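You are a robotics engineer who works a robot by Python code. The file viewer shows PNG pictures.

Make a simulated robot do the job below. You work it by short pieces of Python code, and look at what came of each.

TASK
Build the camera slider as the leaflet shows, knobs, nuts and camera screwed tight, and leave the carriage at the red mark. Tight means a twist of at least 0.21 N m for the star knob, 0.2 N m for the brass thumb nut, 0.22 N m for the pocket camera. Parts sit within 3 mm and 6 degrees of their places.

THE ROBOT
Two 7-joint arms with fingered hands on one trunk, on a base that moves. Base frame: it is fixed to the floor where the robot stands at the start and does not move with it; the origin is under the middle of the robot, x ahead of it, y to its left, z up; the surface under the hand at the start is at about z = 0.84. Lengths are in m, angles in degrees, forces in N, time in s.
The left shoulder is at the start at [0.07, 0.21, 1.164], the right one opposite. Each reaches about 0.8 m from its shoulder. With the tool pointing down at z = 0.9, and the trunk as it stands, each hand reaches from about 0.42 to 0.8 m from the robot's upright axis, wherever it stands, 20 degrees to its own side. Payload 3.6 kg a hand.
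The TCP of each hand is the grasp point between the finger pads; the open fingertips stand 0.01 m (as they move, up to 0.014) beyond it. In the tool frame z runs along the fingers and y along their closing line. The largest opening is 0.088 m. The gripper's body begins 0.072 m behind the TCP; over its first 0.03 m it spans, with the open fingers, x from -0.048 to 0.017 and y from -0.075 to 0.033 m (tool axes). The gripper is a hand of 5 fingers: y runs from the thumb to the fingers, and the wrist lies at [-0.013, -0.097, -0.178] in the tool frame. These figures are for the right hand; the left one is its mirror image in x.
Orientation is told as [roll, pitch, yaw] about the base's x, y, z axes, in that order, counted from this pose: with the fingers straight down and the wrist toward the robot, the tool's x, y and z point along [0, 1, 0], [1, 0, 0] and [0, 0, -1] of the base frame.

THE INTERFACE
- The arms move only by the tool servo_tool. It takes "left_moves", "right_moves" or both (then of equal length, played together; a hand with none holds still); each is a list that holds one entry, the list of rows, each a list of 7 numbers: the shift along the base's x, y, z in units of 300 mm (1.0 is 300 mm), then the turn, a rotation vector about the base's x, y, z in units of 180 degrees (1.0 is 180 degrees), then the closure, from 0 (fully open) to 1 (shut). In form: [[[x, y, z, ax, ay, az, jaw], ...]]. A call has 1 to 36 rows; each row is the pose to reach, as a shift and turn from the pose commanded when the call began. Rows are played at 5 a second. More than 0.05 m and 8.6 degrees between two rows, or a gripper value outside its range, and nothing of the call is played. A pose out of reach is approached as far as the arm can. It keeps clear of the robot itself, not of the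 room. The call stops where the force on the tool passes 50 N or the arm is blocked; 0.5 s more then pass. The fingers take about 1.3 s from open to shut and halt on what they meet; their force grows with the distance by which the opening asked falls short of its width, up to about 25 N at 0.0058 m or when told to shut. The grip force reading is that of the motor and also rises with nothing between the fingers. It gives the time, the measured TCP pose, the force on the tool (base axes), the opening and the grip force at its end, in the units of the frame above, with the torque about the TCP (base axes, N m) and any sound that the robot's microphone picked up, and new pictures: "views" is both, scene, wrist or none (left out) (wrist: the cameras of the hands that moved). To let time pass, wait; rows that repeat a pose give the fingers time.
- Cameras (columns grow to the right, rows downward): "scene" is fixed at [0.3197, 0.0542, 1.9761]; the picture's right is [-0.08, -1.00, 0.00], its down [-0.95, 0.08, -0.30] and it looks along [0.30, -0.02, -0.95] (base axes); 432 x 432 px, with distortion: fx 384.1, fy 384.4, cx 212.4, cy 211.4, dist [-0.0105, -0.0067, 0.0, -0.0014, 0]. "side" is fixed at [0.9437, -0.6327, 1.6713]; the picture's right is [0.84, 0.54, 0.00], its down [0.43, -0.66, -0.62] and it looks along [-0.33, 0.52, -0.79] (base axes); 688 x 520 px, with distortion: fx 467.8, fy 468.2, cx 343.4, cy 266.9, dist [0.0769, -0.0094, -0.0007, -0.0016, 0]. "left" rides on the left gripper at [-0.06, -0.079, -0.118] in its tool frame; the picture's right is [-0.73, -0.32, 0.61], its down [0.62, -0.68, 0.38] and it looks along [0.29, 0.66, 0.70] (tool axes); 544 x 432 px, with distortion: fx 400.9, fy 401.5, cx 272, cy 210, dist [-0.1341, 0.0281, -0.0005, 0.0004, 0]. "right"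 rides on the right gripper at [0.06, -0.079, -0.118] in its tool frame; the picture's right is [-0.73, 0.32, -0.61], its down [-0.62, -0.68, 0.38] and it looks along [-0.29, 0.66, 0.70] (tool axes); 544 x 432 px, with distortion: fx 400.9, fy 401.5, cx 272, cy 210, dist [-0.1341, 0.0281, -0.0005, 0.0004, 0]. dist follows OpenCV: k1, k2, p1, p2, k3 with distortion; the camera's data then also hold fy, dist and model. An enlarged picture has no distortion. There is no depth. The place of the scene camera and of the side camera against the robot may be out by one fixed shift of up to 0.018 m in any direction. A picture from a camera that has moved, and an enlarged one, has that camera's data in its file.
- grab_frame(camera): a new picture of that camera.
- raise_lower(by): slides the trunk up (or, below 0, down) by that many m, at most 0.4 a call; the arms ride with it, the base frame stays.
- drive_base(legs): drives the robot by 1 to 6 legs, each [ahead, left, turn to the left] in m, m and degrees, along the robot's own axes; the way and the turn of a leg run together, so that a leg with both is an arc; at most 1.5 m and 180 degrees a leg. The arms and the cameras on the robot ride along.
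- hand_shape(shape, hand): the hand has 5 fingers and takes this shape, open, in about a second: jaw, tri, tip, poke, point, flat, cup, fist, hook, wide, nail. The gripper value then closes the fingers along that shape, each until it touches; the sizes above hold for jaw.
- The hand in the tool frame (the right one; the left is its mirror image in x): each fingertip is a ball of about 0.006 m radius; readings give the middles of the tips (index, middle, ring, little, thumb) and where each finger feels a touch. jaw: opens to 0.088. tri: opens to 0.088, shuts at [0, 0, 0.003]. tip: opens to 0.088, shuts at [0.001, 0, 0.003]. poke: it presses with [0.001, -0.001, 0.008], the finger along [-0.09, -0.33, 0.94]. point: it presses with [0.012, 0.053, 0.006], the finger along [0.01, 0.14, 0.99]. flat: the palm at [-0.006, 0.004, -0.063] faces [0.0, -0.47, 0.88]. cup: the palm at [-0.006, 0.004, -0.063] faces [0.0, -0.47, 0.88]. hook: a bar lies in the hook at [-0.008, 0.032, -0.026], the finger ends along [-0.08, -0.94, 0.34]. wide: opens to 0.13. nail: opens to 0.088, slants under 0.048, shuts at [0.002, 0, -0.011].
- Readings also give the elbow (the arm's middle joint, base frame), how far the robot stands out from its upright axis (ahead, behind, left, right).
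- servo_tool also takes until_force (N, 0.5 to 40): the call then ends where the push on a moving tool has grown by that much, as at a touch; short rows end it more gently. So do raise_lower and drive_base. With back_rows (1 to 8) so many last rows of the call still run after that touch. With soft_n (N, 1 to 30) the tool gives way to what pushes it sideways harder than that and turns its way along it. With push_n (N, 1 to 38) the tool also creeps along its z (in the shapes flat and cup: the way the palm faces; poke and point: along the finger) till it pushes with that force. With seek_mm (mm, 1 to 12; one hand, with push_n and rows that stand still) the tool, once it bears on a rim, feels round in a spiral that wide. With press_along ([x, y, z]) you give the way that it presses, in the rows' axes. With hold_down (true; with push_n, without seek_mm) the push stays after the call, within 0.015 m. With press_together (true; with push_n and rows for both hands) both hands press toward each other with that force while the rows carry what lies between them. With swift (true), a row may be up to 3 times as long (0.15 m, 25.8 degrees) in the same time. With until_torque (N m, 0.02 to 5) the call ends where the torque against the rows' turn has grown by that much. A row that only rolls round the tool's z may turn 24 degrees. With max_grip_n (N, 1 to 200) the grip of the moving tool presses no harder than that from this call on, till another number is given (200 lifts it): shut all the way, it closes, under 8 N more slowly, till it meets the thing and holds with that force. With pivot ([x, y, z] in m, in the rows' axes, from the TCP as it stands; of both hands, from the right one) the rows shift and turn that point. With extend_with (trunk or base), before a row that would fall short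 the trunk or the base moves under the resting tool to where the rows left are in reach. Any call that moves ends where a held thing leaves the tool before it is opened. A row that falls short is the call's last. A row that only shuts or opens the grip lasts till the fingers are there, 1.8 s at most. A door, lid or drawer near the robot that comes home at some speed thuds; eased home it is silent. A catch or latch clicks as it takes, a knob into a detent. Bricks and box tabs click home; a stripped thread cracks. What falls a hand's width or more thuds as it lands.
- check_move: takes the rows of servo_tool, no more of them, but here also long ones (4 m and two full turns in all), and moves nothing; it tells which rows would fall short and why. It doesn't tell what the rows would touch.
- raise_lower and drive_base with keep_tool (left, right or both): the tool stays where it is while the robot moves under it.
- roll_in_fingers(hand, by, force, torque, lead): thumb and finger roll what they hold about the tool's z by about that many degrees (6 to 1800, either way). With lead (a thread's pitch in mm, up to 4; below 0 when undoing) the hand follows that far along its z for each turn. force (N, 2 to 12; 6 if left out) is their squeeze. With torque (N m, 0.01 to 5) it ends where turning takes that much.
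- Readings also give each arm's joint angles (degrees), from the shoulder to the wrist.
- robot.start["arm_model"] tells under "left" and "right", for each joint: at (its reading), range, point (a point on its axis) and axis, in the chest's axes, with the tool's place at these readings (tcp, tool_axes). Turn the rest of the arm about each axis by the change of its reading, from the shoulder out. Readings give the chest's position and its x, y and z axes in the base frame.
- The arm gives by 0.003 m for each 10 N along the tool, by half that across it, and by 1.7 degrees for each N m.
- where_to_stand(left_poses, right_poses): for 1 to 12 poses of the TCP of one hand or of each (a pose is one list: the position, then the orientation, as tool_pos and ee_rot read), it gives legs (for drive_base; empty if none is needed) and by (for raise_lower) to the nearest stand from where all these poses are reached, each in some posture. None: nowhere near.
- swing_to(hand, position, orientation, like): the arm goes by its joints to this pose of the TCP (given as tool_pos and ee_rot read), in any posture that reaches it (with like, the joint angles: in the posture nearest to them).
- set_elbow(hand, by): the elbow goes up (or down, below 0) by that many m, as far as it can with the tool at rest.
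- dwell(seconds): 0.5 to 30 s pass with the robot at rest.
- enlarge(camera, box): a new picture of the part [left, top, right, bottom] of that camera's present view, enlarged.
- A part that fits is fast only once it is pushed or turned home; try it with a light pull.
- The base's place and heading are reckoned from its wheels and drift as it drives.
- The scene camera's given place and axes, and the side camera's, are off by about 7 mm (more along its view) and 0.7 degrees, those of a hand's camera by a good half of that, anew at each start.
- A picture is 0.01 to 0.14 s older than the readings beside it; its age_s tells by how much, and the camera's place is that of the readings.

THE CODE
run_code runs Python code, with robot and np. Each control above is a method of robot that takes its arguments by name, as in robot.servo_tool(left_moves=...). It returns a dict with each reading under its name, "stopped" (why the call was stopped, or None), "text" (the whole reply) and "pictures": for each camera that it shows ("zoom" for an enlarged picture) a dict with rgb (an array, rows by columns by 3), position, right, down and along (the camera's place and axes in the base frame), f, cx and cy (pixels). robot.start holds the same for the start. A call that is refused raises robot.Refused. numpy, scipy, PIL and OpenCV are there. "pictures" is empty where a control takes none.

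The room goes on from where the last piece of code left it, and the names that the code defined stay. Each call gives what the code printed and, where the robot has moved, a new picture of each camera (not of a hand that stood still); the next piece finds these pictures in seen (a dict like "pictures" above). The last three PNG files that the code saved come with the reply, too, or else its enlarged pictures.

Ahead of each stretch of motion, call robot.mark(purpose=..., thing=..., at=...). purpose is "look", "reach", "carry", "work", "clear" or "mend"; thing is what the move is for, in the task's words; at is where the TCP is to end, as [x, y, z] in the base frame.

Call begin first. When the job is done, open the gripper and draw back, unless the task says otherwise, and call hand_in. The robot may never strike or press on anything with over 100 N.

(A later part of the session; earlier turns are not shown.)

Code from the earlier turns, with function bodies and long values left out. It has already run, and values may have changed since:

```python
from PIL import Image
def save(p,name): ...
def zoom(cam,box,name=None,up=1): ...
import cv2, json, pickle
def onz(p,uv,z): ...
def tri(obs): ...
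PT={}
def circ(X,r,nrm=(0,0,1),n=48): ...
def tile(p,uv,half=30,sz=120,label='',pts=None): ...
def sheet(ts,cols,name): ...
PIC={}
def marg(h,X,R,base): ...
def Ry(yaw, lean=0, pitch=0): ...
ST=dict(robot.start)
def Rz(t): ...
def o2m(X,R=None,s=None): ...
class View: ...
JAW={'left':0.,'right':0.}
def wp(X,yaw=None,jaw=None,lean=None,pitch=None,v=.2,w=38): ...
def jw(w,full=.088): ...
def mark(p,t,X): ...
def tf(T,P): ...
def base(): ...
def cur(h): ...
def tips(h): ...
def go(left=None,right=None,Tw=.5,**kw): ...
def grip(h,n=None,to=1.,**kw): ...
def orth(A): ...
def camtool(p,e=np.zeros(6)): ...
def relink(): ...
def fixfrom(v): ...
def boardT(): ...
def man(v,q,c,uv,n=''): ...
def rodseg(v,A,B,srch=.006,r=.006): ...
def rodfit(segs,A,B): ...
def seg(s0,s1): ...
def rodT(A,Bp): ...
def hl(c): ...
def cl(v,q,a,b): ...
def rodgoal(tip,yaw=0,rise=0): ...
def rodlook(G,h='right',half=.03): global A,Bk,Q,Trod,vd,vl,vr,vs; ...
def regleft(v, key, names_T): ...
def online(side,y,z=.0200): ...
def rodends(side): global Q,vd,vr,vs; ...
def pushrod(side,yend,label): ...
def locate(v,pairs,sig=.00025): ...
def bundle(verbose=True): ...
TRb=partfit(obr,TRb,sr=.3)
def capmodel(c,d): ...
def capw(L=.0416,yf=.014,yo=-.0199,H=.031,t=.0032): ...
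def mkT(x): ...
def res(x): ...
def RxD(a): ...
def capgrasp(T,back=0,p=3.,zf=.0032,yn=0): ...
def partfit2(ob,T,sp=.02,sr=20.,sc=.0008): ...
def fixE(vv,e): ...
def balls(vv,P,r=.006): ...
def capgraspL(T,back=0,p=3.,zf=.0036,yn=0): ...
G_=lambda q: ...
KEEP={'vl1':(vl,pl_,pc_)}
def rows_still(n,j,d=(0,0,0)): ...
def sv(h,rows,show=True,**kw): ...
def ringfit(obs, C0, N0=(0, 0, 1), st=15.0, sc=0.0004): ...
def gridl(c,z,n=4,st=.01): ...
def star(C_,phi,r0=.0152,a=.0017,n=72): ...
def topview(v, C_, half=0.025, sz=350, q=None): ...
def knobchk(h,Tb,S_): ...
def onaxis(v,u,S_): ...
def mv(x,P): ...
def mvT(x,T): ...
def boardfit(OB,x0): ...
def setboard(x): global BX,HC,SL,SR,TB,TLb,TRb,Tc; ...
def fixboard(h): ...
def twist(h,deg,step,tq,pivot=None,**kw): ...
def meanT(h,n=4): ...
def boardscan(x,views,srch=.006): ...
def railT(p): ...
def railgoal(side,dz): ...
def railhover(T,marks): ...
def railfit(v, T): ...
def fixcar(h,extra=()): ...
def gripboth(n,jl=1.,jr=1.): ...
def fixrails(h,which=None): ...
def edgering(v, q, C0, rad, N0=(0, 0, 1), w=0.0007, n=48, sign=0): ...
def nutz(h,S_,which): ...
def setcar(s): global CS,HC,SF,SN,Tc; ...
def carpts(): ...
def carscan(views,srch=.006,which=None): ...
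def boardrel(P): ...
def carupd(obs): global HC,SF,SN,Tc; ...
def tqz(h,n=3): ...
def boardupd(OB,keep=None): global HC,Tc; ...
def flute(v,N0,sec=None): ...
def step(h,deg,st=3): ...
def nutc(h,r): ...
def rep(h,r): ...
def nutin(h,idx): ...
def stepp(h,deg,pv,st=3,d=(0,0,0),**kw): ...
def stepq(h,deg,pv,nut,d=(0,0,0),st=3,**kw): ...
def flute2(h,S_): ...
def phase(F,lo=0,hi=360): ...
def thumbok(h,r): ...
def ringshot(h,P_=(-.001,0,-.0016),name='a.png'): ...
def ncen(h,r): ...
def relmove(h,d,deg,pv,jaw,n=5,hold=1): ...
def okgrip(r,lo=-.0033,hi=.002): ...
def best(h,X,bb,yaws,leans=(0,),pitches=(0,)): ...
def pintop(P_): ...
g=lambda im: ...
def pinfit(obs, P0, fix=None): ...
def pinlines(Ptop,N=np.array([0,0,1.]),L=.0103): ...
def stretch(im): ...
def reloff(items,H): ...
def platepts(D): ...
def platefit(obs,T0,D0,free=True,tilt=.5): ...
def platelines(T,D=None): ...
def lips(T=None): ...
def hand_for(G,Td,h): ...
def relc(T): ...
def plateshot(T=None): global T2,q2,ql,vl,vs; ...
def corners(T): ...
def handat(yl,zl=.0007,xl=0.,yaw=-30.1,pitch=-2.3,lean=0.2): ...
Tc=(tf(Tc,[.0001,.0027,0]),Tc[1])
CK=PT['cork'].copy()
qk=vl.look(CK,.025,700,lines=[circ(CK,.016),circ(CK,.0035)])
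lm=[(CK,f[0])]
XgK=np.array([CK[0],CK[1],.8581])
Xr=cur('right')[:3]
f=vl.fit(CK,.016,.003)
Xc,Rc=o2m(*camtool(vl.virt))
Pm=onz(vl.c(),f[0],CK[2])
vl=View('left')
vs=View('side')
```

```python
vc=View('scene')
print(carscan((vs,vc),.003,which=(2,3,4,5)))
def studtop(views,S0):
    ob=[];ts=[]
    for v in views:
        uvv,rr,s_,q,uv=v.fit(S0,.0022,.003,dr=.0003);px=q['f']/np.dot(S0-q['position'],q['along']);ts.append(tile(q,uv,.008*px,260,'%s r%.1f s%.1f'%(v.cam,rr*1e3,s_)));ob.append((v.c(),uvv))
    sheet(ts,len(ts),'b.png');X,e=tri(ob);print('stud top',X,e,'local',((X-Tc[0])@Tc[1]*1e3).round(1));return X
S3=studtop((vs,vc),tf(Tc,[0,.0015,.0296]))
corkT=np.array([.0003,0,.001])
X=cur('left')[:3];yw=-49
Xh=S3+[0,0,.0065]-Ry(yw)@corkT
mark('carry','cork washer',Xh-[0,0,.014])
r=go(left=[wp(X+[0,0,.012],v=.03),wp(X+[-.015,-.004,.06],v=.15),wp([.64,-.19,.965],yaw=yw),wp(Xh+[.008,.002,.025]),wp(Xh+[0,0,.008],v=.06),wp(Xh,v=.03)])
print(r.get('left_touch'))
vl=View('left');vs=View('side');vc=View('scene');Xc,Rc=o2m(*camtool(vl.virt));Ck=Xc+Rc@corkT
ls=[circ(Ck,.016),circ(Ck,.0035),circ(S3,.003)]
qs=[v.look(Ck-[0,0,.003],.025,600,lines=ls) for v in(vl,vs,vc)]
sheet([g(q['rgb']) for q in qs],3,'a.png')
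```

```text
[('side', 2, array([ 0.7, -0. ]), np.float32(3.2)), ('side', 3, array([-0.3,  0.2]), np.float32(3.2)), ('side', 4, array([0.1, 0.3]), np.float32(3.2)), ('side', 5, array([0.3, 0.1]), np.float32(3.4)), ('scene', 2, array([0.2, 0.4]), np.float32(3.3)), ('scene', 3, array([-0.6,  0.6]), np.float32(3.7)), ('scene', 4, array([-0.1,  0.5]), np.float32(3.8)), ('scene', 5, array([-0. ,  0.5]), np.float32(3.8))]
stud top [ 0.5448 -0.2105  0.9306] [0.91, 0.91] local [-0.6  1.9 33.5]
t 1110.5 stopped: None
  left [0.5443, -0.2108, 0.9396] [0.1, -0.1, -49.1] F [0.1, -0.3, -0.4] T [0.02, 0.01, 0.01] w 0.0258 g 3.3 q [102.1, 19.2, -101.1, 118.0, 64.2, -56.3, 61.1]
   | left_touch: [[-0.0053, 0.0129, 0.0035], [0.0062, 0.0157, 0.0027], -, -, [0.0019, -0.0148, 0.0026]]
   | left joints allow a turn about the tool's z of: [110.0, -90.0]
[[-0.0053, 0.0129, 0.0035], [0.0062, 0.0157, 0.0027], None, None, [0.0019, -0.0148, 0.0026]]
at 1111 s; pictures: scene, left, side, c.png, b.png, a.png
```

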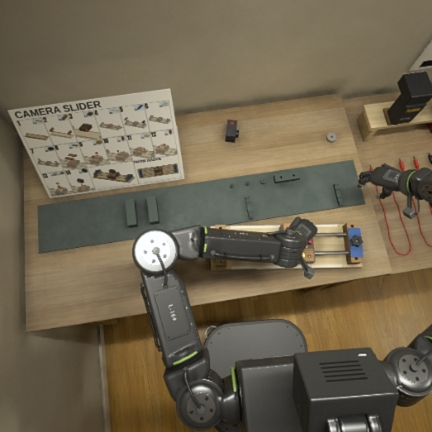

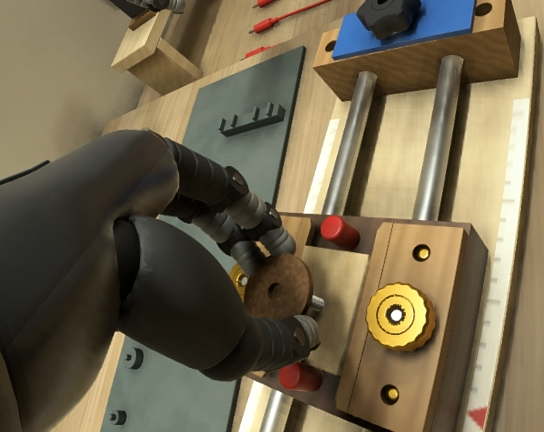

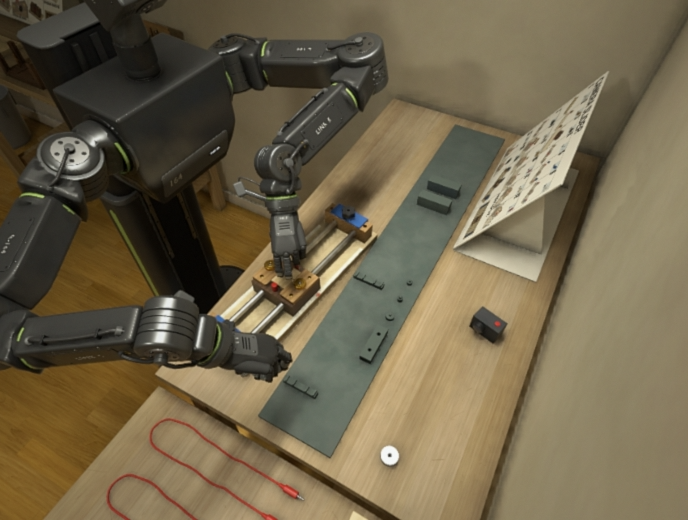

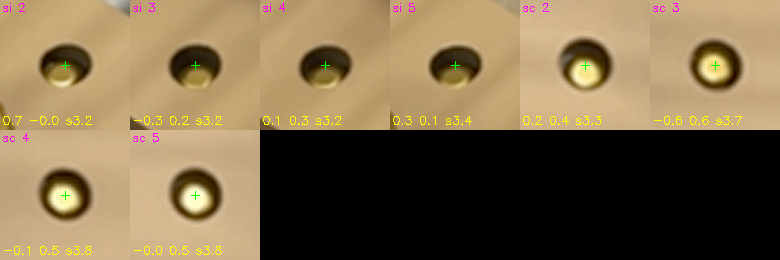

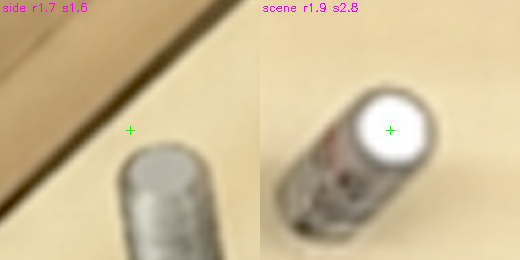

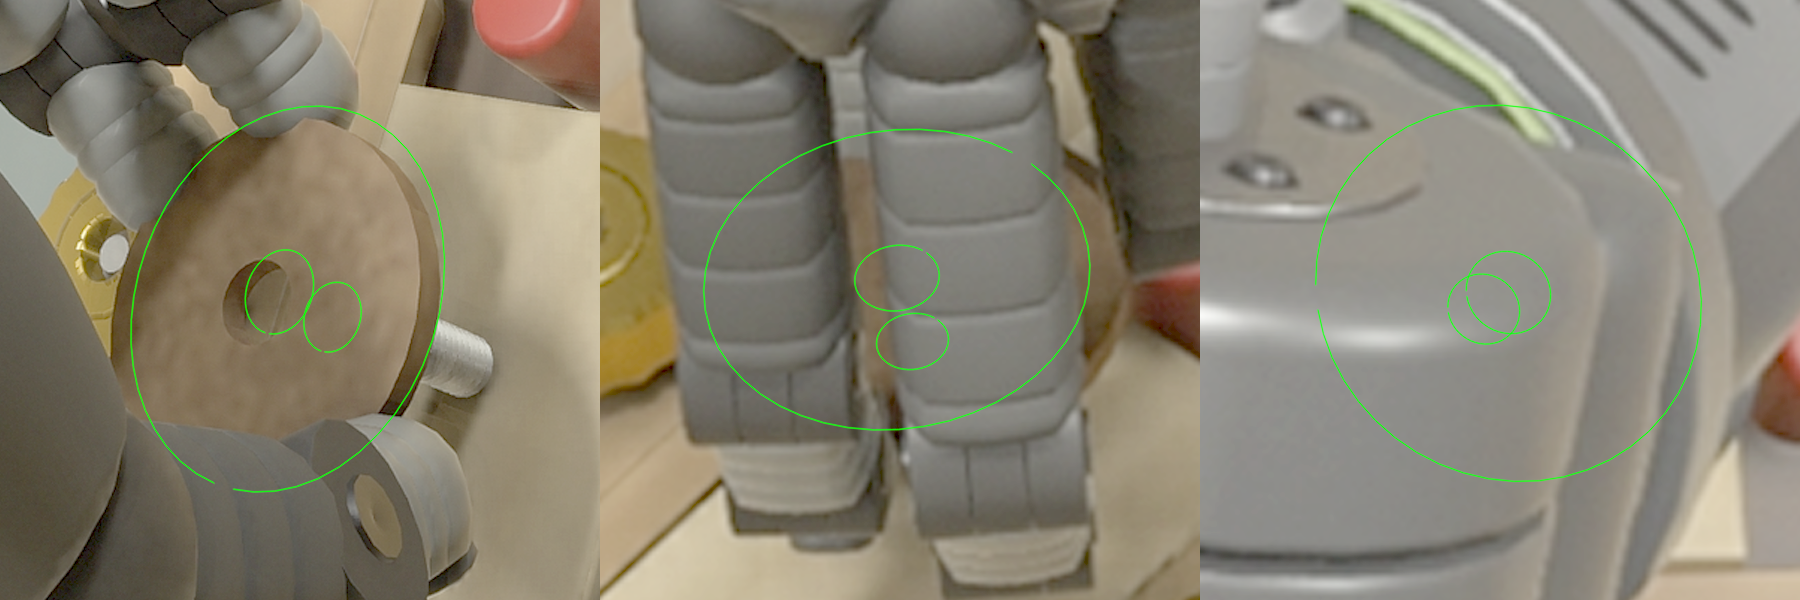

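```python
cp=carpts();offs={4:[.0001,.0004,0],5:[.0001,.0003,0],3:[-.0005,.0004,0]}
lm=[]
for i in(4,5):
    p=cp[i]+Tc[1]@offs[i];ff=vl.fit(p,.0035,.003);print(i,ff[1:3],(onz(vl.c(),ff[0],p[2])-p)*1e3);lm.append((p,ff[0]))
for p in (tf(TRb,[-.047,0,0]),tf(TRb,[.047,0,0])):
    if vl.inside(p,6):
        ff=vl.fit(p,.0045,.003);print(ff[1:3],(onz(vl.c(),ff[0],p[2])-p)*1e3);lm.append((p,ff[0]))
locate(vl,lm)
Sb=tf(Tc,[0.0001,.0016,.0093]);S3=Sb+[0,0,.0203]
Xc,Rc=o2m(*camtool(vl.virt,PIC[vl.key]));Ck=Xc+Rc@np.array([.002,0,.001])
ls=[circ(Ck,.016),circ(Ck,.0035),circ(S3,.003),circ(Sb,.003)]
qa=vl.look(Ck-[0,0,.008],.024,900,lines=ls);qb=vs.look(Ck,.024,900,lines=ls)
sheet([g(qa['rgb']),g(qb['rgb'])],2,'a.png')
```

```text
4 (np.float64(0.0037), np.float32(3.3286898)) [-0.813  -0.4956  0.    ]
5 (np.float64(0.0037), np.float32(2.8886998)) [-0.8089 -0.2745  0.    ]
(np.float64(0.004699999999999999), np.float32(2.307791)) [-0.9546 -0.8471  0.    ]
(np.float64(0.004366666666666666), np.float32(2.2887924)) [-0.0512 -0.7687  0.    ]
res mm [[-0.06, 0.08], [-0.05, 0.02], [-0.19, 0.09], [0.4, -0.17]]
left true-read [ 0.7  0.2 -0.2] true [ 0.545  -0.2106  0.9394]
at 1111 s; pictures: a.png
```

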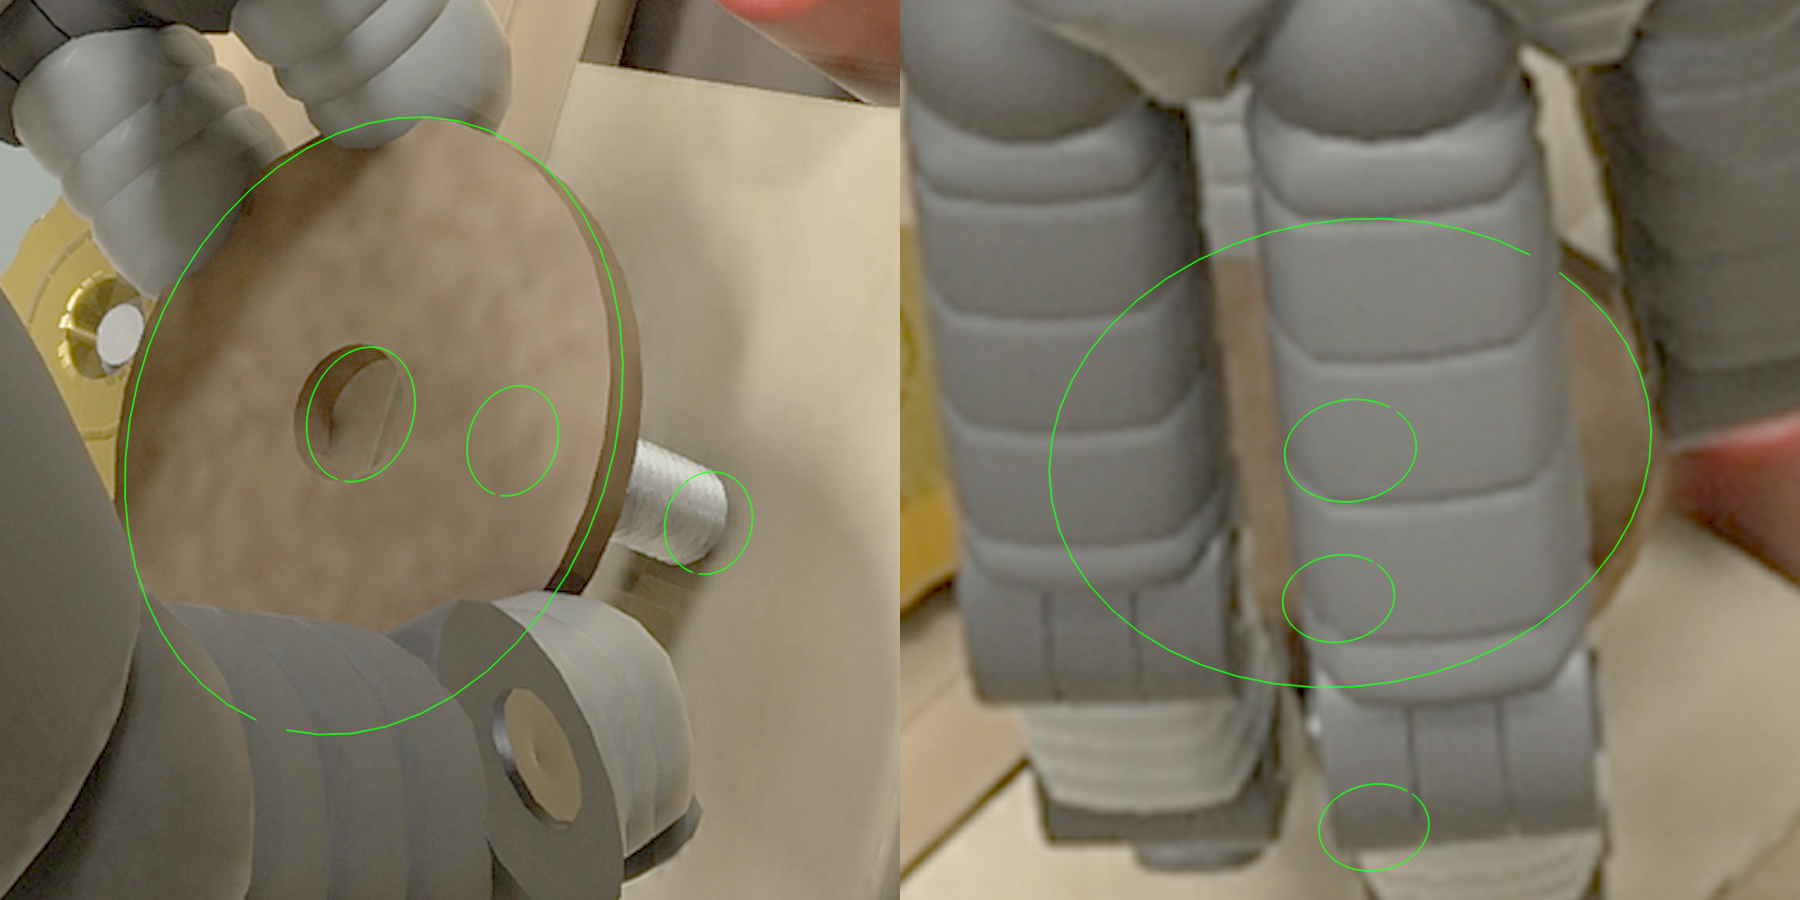

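```python
Ck,Nk,sh=ringfit([(vl,qa,.016,0,[(430,118),(500,138),(548,170),(590,245),(609,350),(603,450),(578,530),(545,588),(116,460),(122,390),(150,315),(300,145),(128,560)]),(vl,qa,.0035,0,[(294,420),(310,370),(360,344),(302,460)]),(vs,qb,.016,0,[(335,258),(665,245),(720,290),(752,370),(760,450),(735,530)])],Ck,st=4,sc=.0002)
print('cork in tool',((Ck-Xc)@Rc*1e3).round(1))
for z in(.0093,.0098,.0103): print(z,((onz(vl.c(),vl.tov(qa,(686,516)),Tc[0][2]+z)-Tc[0])@Tc[1]*1e3).round(1))
print('cork local',((Ck-Tc[0])@Tc[1]*1e3).round(1))
```

```text
ring [ 0.5473 -0.2088  0.9388] tilt deg [ 1.4 -0.8] rms 0.3 cam [0.2 0.5 0.2]
cork in tool [2.9 0.2 0.7]
0.0093 [1.7 1.6 9.3]
0.0098 [1.3 1.6 9.8]
0.0103 [ 1.   1.6 10.3]
cork local [ 1.8  3.8 41.7]
at 1111 s; pictures: none, as the robot has not moved
```

```python
X=cur('left')[:3];corkT=(Ck-Xc)@Rc
S3=tf(Tc,[.0012,.0016,.0298])
dd=S3+[0,0,.004]-Ck
r=go(left=[wp(X+dd,v=.012)])
vl=View('left');vs=View('side')
lm=[]
for i in(4,5):
    p=cp[i]+Tc[1]@offs[i];ff=vl.fit(p,.0035,.003);lm.append((p,ff[0]))
locate(vl,lm);Xc,Rc=o2m(*camtool(vl.virt,PIC[vl.key]));Ck=Xc+Rc@corkT;print('cork local',((Ck-Tc[0])@Tc[1]*1e3).round(1))
ls=[circ(Ck,.016),circ(Ck,.0035),circ(S3,.002)]
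qa=vl.look(Ck,.018,800,lines=ls)
sheet([g(qa['rgb']),g(qa['clean'])],2,'a.png')
```

```text
t 1111.9 stopped: None
  left [0.5458, -0.215, 0.9316] [0.1, -0.2, -49.1] F [1.2, 1.2, -0.5] T [0.0, 0.0, -0.02] w 0.0258 g 2.6 q [102.0, 18.4, -102.7, 117.5, 62.8, -55.1, 62.4]
   | left_touch: [[-0.0051, 0.0136, 0.0019], [0.0073, 0.0144, 0.0031], -, -, [0.002, -0.0153, 0.0024]]
   | left joints allow a turn about the tool's z of: [120.0, -90.0]
res mm [[-0.04, -0.08], [0.01, 0.02]]
left true-read [-0.1  2.   0.3] true [ 0.5457 -0.213   0.9319]
cork local [ 2.7  1.4 34.1]
at 1112 s; pictures: scene, left, side, a.png
```

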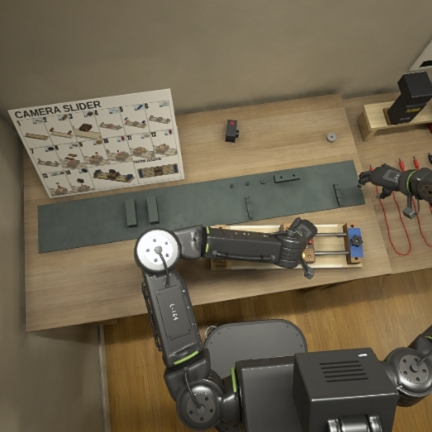

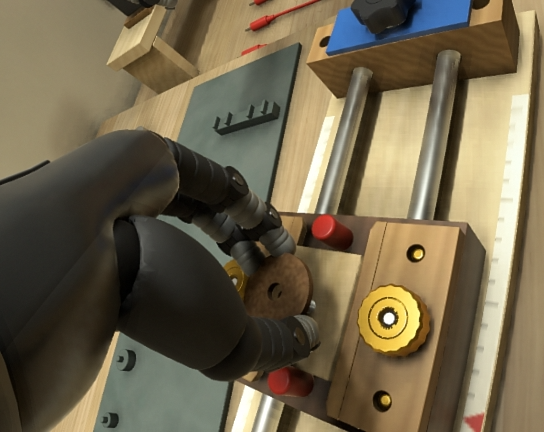

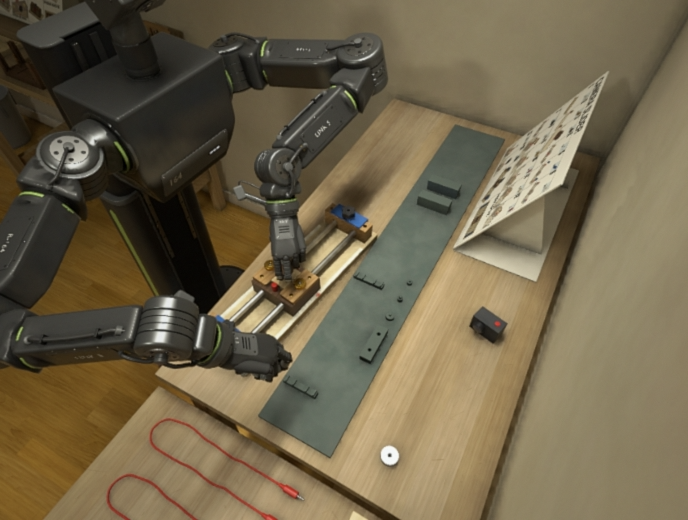

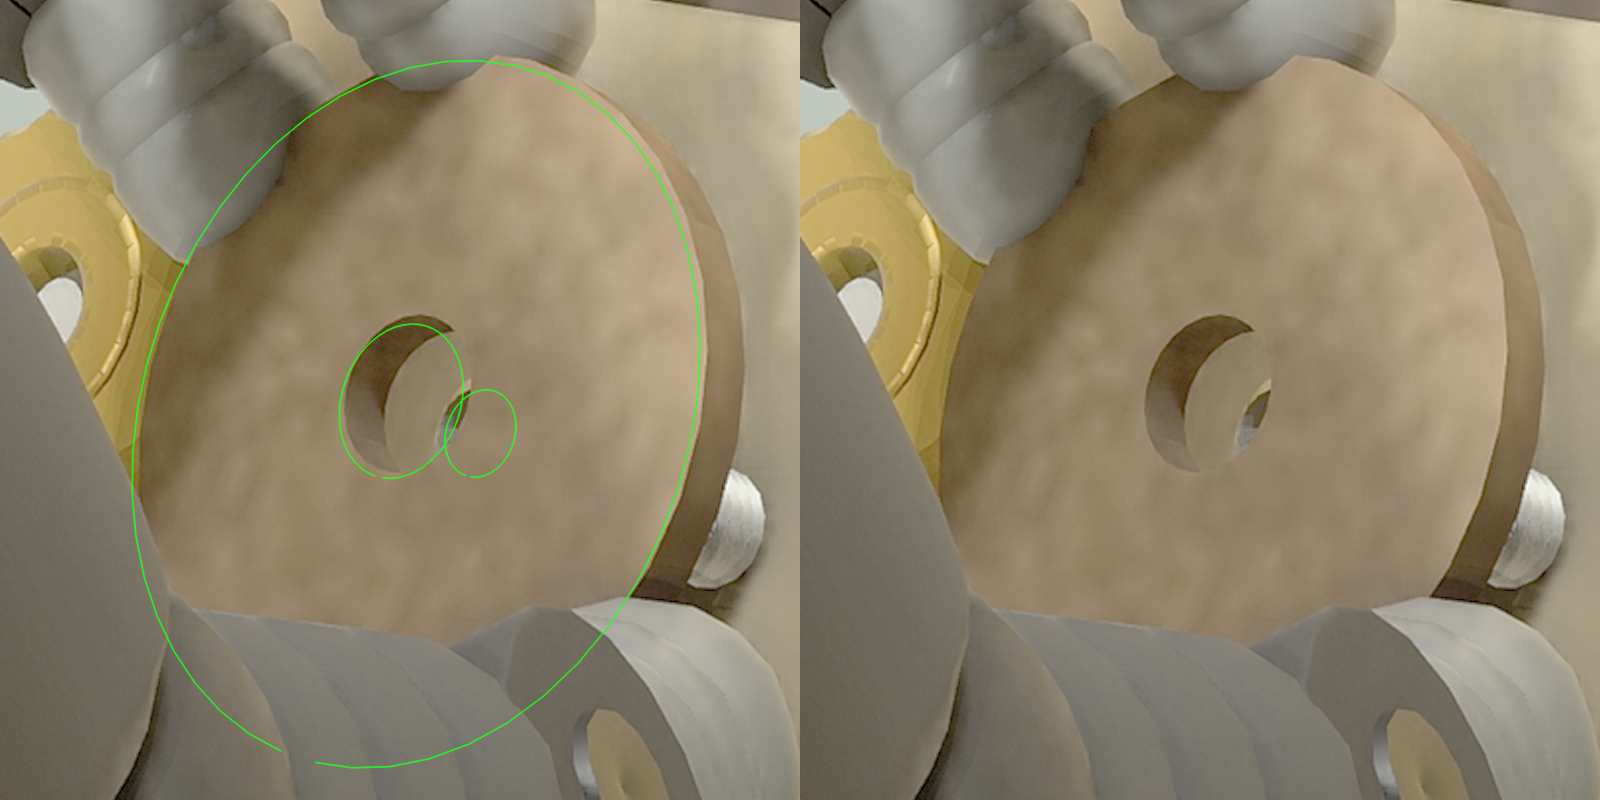

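```python
X=cur('left')[:3];dd=Tc[1]@np.array([-.0013,.0005,0])
r=go(left=[wp(X+dd+[0,0,-.0003],v=.004),wp(X+dd+[0,0,-.005],v=.008)],until_force=3)
vl=View('left');Xc,Rc=o2m(*camtool(vl.virt));Ck=Xc+Rc@corkT
qa=vl.look(Ck,.02,700,lines=[circ(Ck,.016),circ(Ck,.0035)]);Image.fromarray(g(qa['rgb'])).save('a.png')
```

```text
t 1113.7 stopped: None
  left [0.5436, -0.2125, 0.9268] [0.1, -0.2, -49.1] F [0.1, 0.1, -0.8] T [0.01, 0.04, 0.0] w 0.0258 g 3.3 q [101.4, 18.5, -103.1, 118.1, 61.6, -55.2, 63.1]
   | left_touch: [[-0.0054, 0.0125, 0.0031], [0.0067, 0.0148, 0.0033], -, -, [0.0017, -0.0153, 0.0021]]
   | left joints allow a turn about the tool's z of: [120.0, -90.0]
at 1114 s; pictures: scene, left, side, a.png
```

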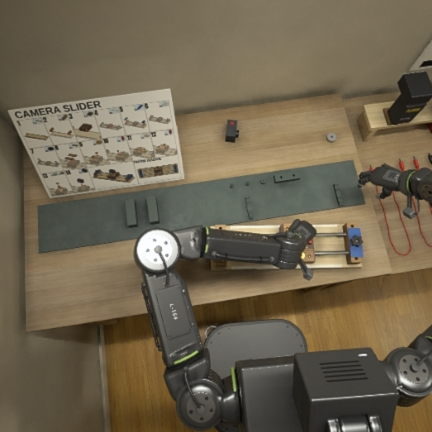

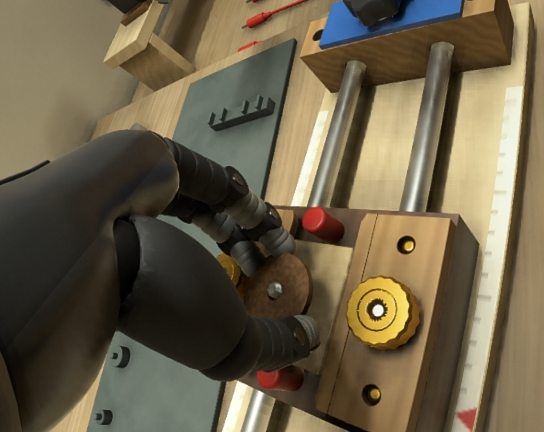

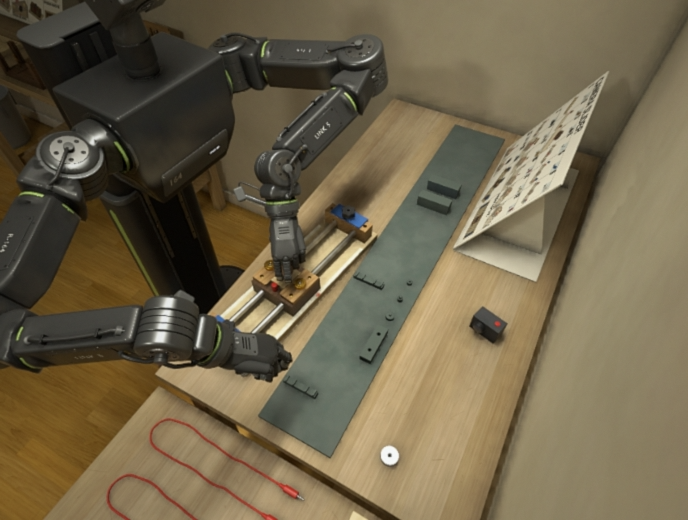

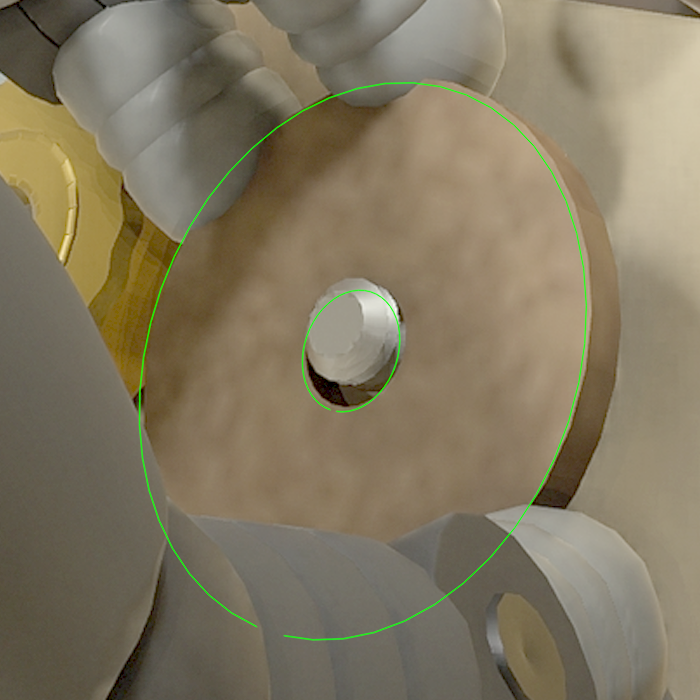

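```python
X=cur('left')[:3]
r=go(left=[wp(X+[0,-.0004,-.0078],v=.012)],until_force=3)
X=cur('left')[:3];JAW['left']=jw(.027)
mark('clear','cork washer',X+[0,0,.025])
r=go(left=[wp(X+[0,0,.0003],jaw=jw(.036),v=.01),wp(X+[0,0,.025],jaw=jw(.04),v=.05)])
vl=View('left');vs=View('side')
Ck=tf(Tc,[.0012,.0016,.0125])
sheet([g(v.look(Ck,.028,700,lines=[circ(Ck,.016)])['rgb']) for v in(vl,vs)],2,'a.png')
```

```text
t 1115.3 stopped: None
  left [0.5438, -0.2135, 0.918] [0.1, -0.1, -49.1] F [-0.4, 0.3, -0.1] T [-0.02, -0.04, -0.01] w 0.0258 g 2.6 q [100.3, 18.2, -103.7, 117.7, 60.1, -55.0, 63.5]
   | left_touch: [[-0.0046, 0.0123, 0.0025], [0.0066, 0.0147, 0.003], -, -, [0.0021, -0.0152, 0.0027]]
   | left joints allow a turn about the tool's z of: [120.0, -90.0]
t 1117.0 stopped: None
  left [0.5431, -0.2136, 0.9435] [0.1, -0.2, -49.1] F [-0.2, -0.1, 0.2] T [0.01, -0.02, 0.01] w 0.0387 g 0.1 q [102.9, 18.7, -101.2, 118.0, 64.6, -56.3, 61.8]
   | left joints allow a turn about the tool's z of: [110.0, -90.0]
at 1117 s; pictures: scene, left, side, a.png
```

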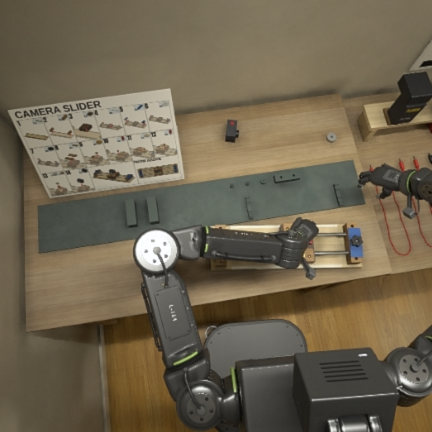

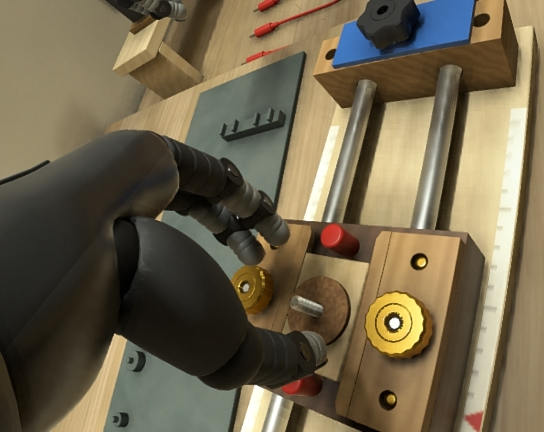

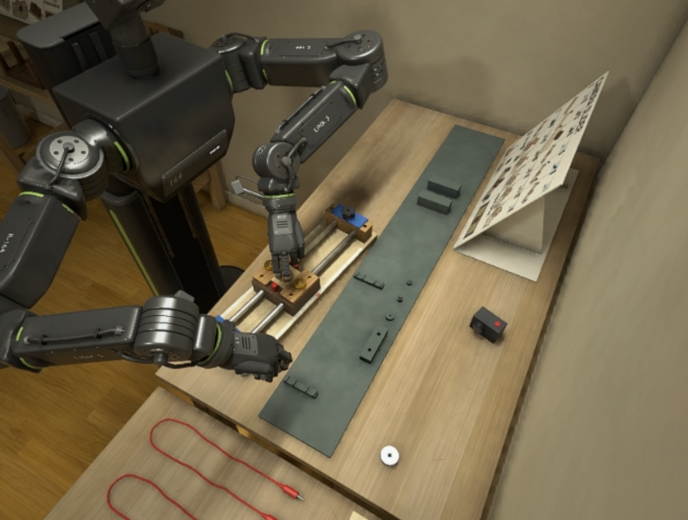

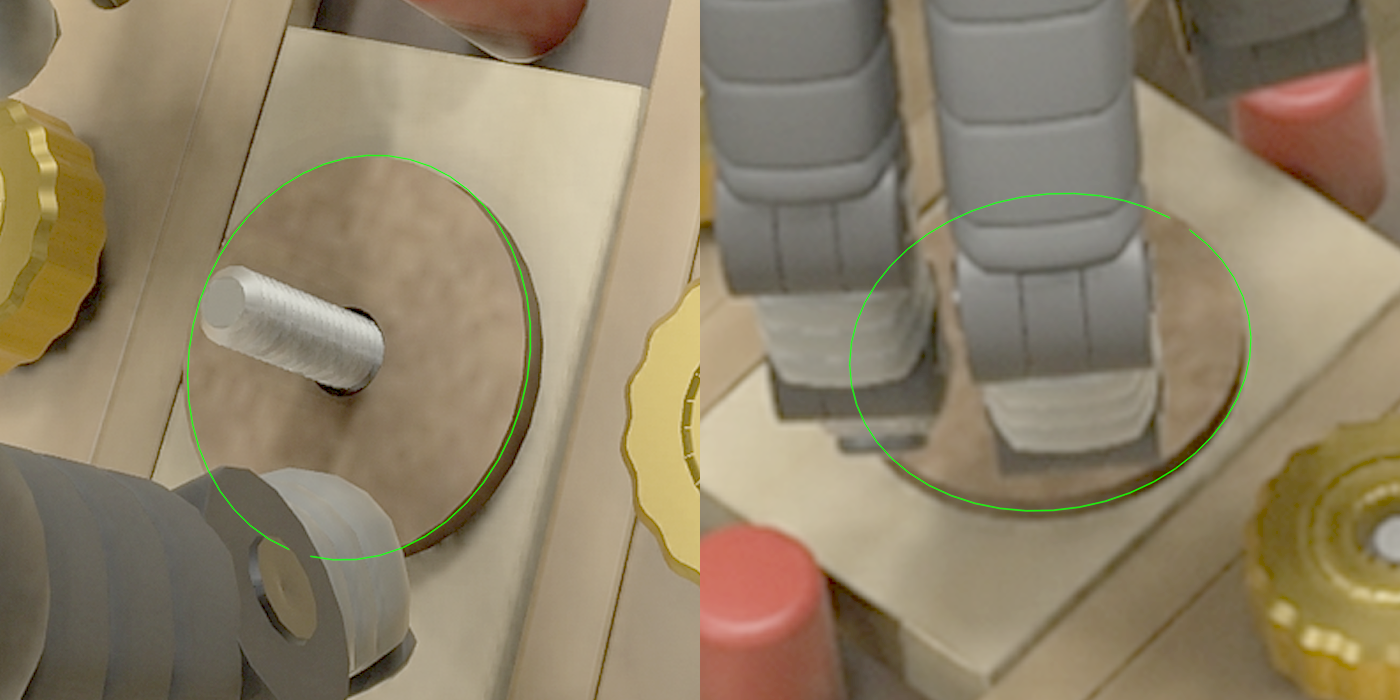

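```python
vs=View('side');vc=View('scene')
CAM=np.array([.935,-.064,.86]);SP=PT['spacer'].copy()
qC=[v.look(CAM,.05,700) for v in(vc,vs)]
sheet([g(q['rgb']) for q in qC],2,'a.png')
qS=[v.look(SP,.025,500,lines=[circ(SP,.015)]) for v in(vc,vs)]
v2,qp2,qc2=KEEP['vl2']
sheet([g(q['rgb']) for q in qS]+[cv2.resize(g(qc2['rgb']),(500,500))],3,'b.png')
z=zoom('scene',[70,128,182,196]);save(z,'c.png');print(z['rgb'].shape)
```

```text
(432, 432, 3)
at 1117 s; pictures: a.png, b.png, c.png
```

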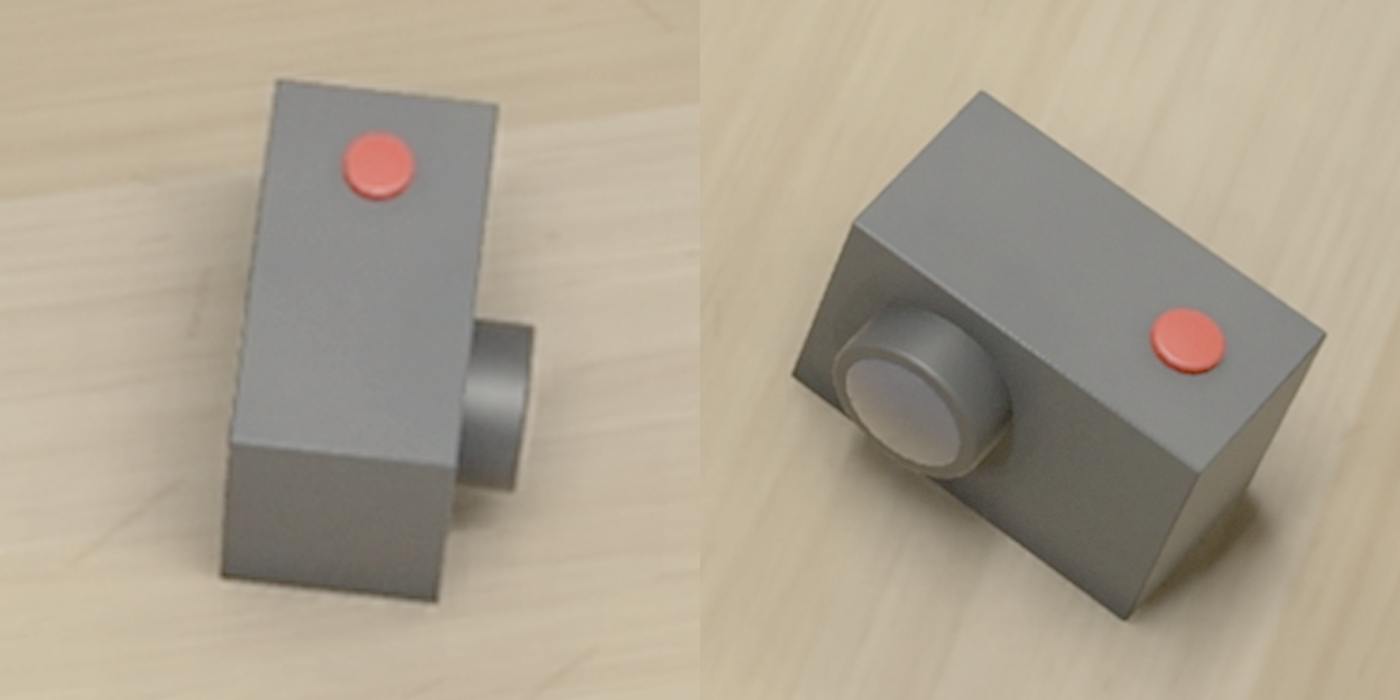

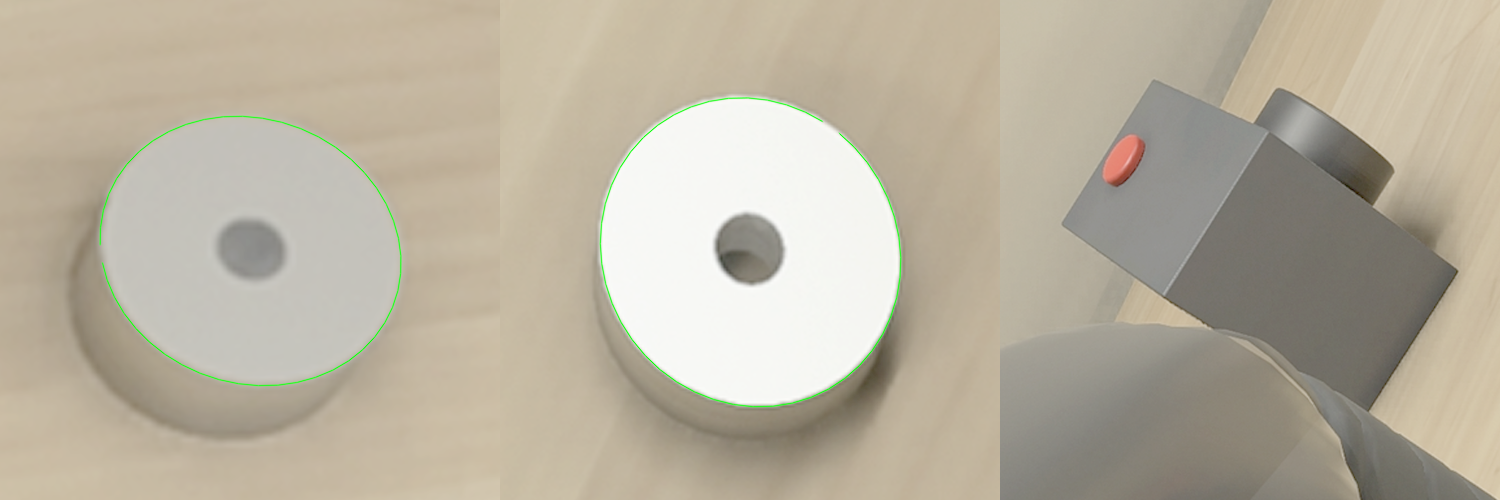

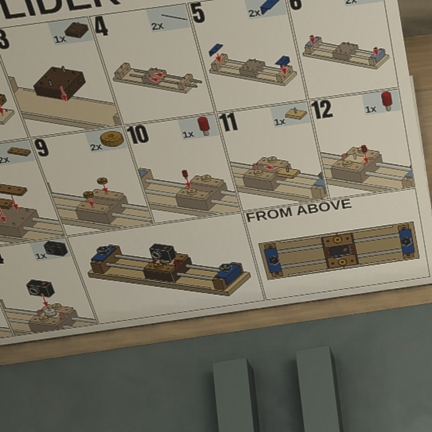

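```python
z1=zoom('scene',[20,135,92,207]);z2=zoom('scene',[85,140,157,212]);z3=zoom('scene',[125,135,197,207])
up=lambda z,b,s:np.array(Image.fromarray(z['rgb'].astype(np.uint8)).crop(b).resize((int((b[2]-b[0])*s),int((b[3]-b[1])*s)),Image.LANCZOS))
Image.fromarray(g(up(z1,(40,180,432,400),4))).save('a.png')
Image.fromarray(np.hstack([g(up(z2,(20,130,320,340),3)),g(up(z3,(50,150,350,360),3))])).save('b.png')
```

```text
at 1117 s; pictures: a.png, b.png
```

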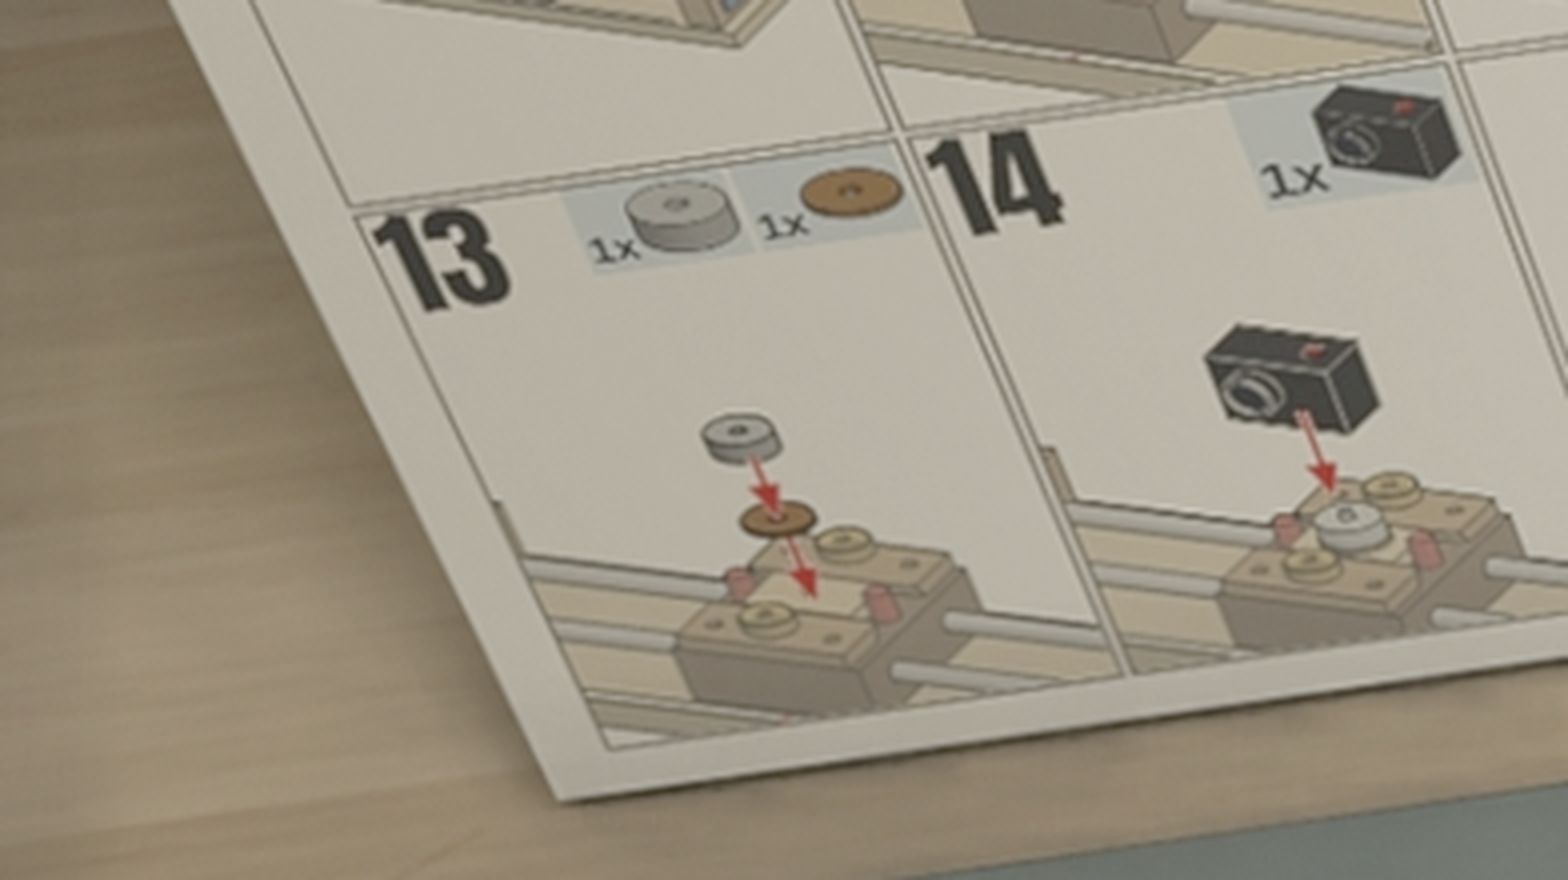

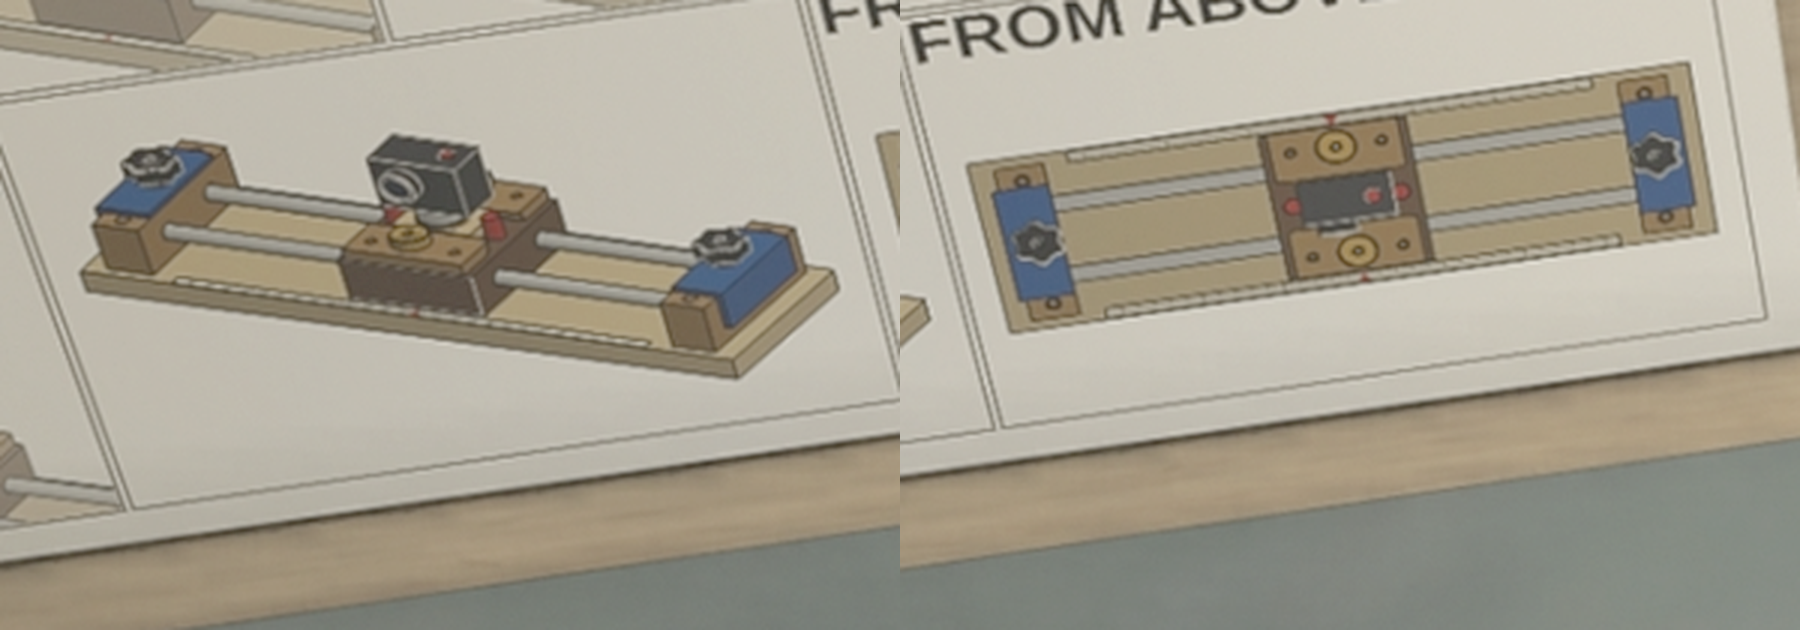

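```python
import time;t0=time.time()
b0=base();print(b0)
for bx in(.19,.21,.23,.25):
  for cz in(1.118,1.16):
    b=(bx,b0[1],0,cz)
    print(bx,cz,'cam',[int(marg('left',np.array([.935,-.064,z]),Ry(-12),b)) for z in(.872,.93)],'spacer',[(yw,int(marg('right',np.array([.891,-.389,.853]),Ry(yw),b))) for yw in(0,10,20,30)])
print(time.time()-t0)
G0=np.array([.546,-.21,.952])
for h,yws in(('left',range(40,-201,-20)),('right',range(-60,221,20))):
  for cz in(1.118,1.22,1.33):
    print(h,cz,[(yw,int(marg(h,G0,Ry(yw),(b0[0],b0[1],0,cz)))) for yw in yws])
print(time.time()-t0)
```

```text
(np.float64(0.13399997676754732), np.float64(-0.1253999797163709), np.float64(1.5267158425909673e-06), 1.1165)
0.19 1.118 cam [-99, 8] spacer [(0, 39), (10, 40), (20, 37), (30, 30)]
0.19 1.16 cam [-99, 4] spacer [(0, 40), (10, 37), (20, 32), (30, 24)]
0.21 1.118 cam [25, 28] spacer [(0, 37), (10, 40), (20, 41), (30, 41)]
0.21 1.16 cam [19, 26] spacer [(0, 40), (10, 43), (20, 42), (30, 36)]
0.23 1.118 cam [35, 34] spacer [(0, 35), (10, 40), (20, 41), (30, 40)]
0.23 1.16 cam [33, 35] spacer [(0, 38), (10, 43), (20, 44), (30, 43)]
0.25 1.118 cam [34, 33] spacer [(0, 35), (10, 39), (20, 42), (30, 42)]
0.25 1.16 cam [37, 34] spacer [(0, 37), (10, 42), (20, 45), (30, 44)]
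0.40259695053100586
left 1.118 [(40, 5), (20, 11), (0, 18), (-20, 26), (-40, 25), (-60, 28), (-80, 34), (-100, 37), (-120, 29), (-140, 19), (-160, 5), (-180, -6), (-200, -14)]
left 1.22 [(40, 3), (20, 7), (0, 15), (-20, 22), (-40, 27), (-60, 31), (-80, 37), (-100, 38), (-120, 33), (-140, 23), (-160, 11), (-180, 1), (-200, -6)]
left 1.33 [(40, 1), (20, 5), (0, 13), (-20, 19), (-40, 27), (-60, 37), (-80, 42), (-100, 39), (-120, 32), (-140, 23), (-160, 12), (-180, 2), (-200, -6)]
right 1.118 [(-60, 10), (-40, 12), (-20, 10), (0, 6), (20, 6), (40, 9), (60, 14), (80, 22), (100, 30), (120, 23), (140, 13), (160, 5), (180, 0), (200, -3), (220, -3)]
right 1.22 [(-60, 8), (-40, 9), (-20, 10), (0, 9), (20, 9), (40, 12), (60, 17), (80, 24), (100, 32), (120, 26), (140, 19), (160, 11), (180, 6), (200, 3), (220, 1)]
right 1.33 [(-60, 5), (-40, 5), (-20, 6), (0, 11), (20, 20), (40, 23), (60, 28), (80, 35), (100, 40), (120, 30), (140, 22), (160, 15), (180, 8), (200, 5), (220, 4)]
1.1349003314971924
at 1117 s; pictures: none, as the robot has not moved
```

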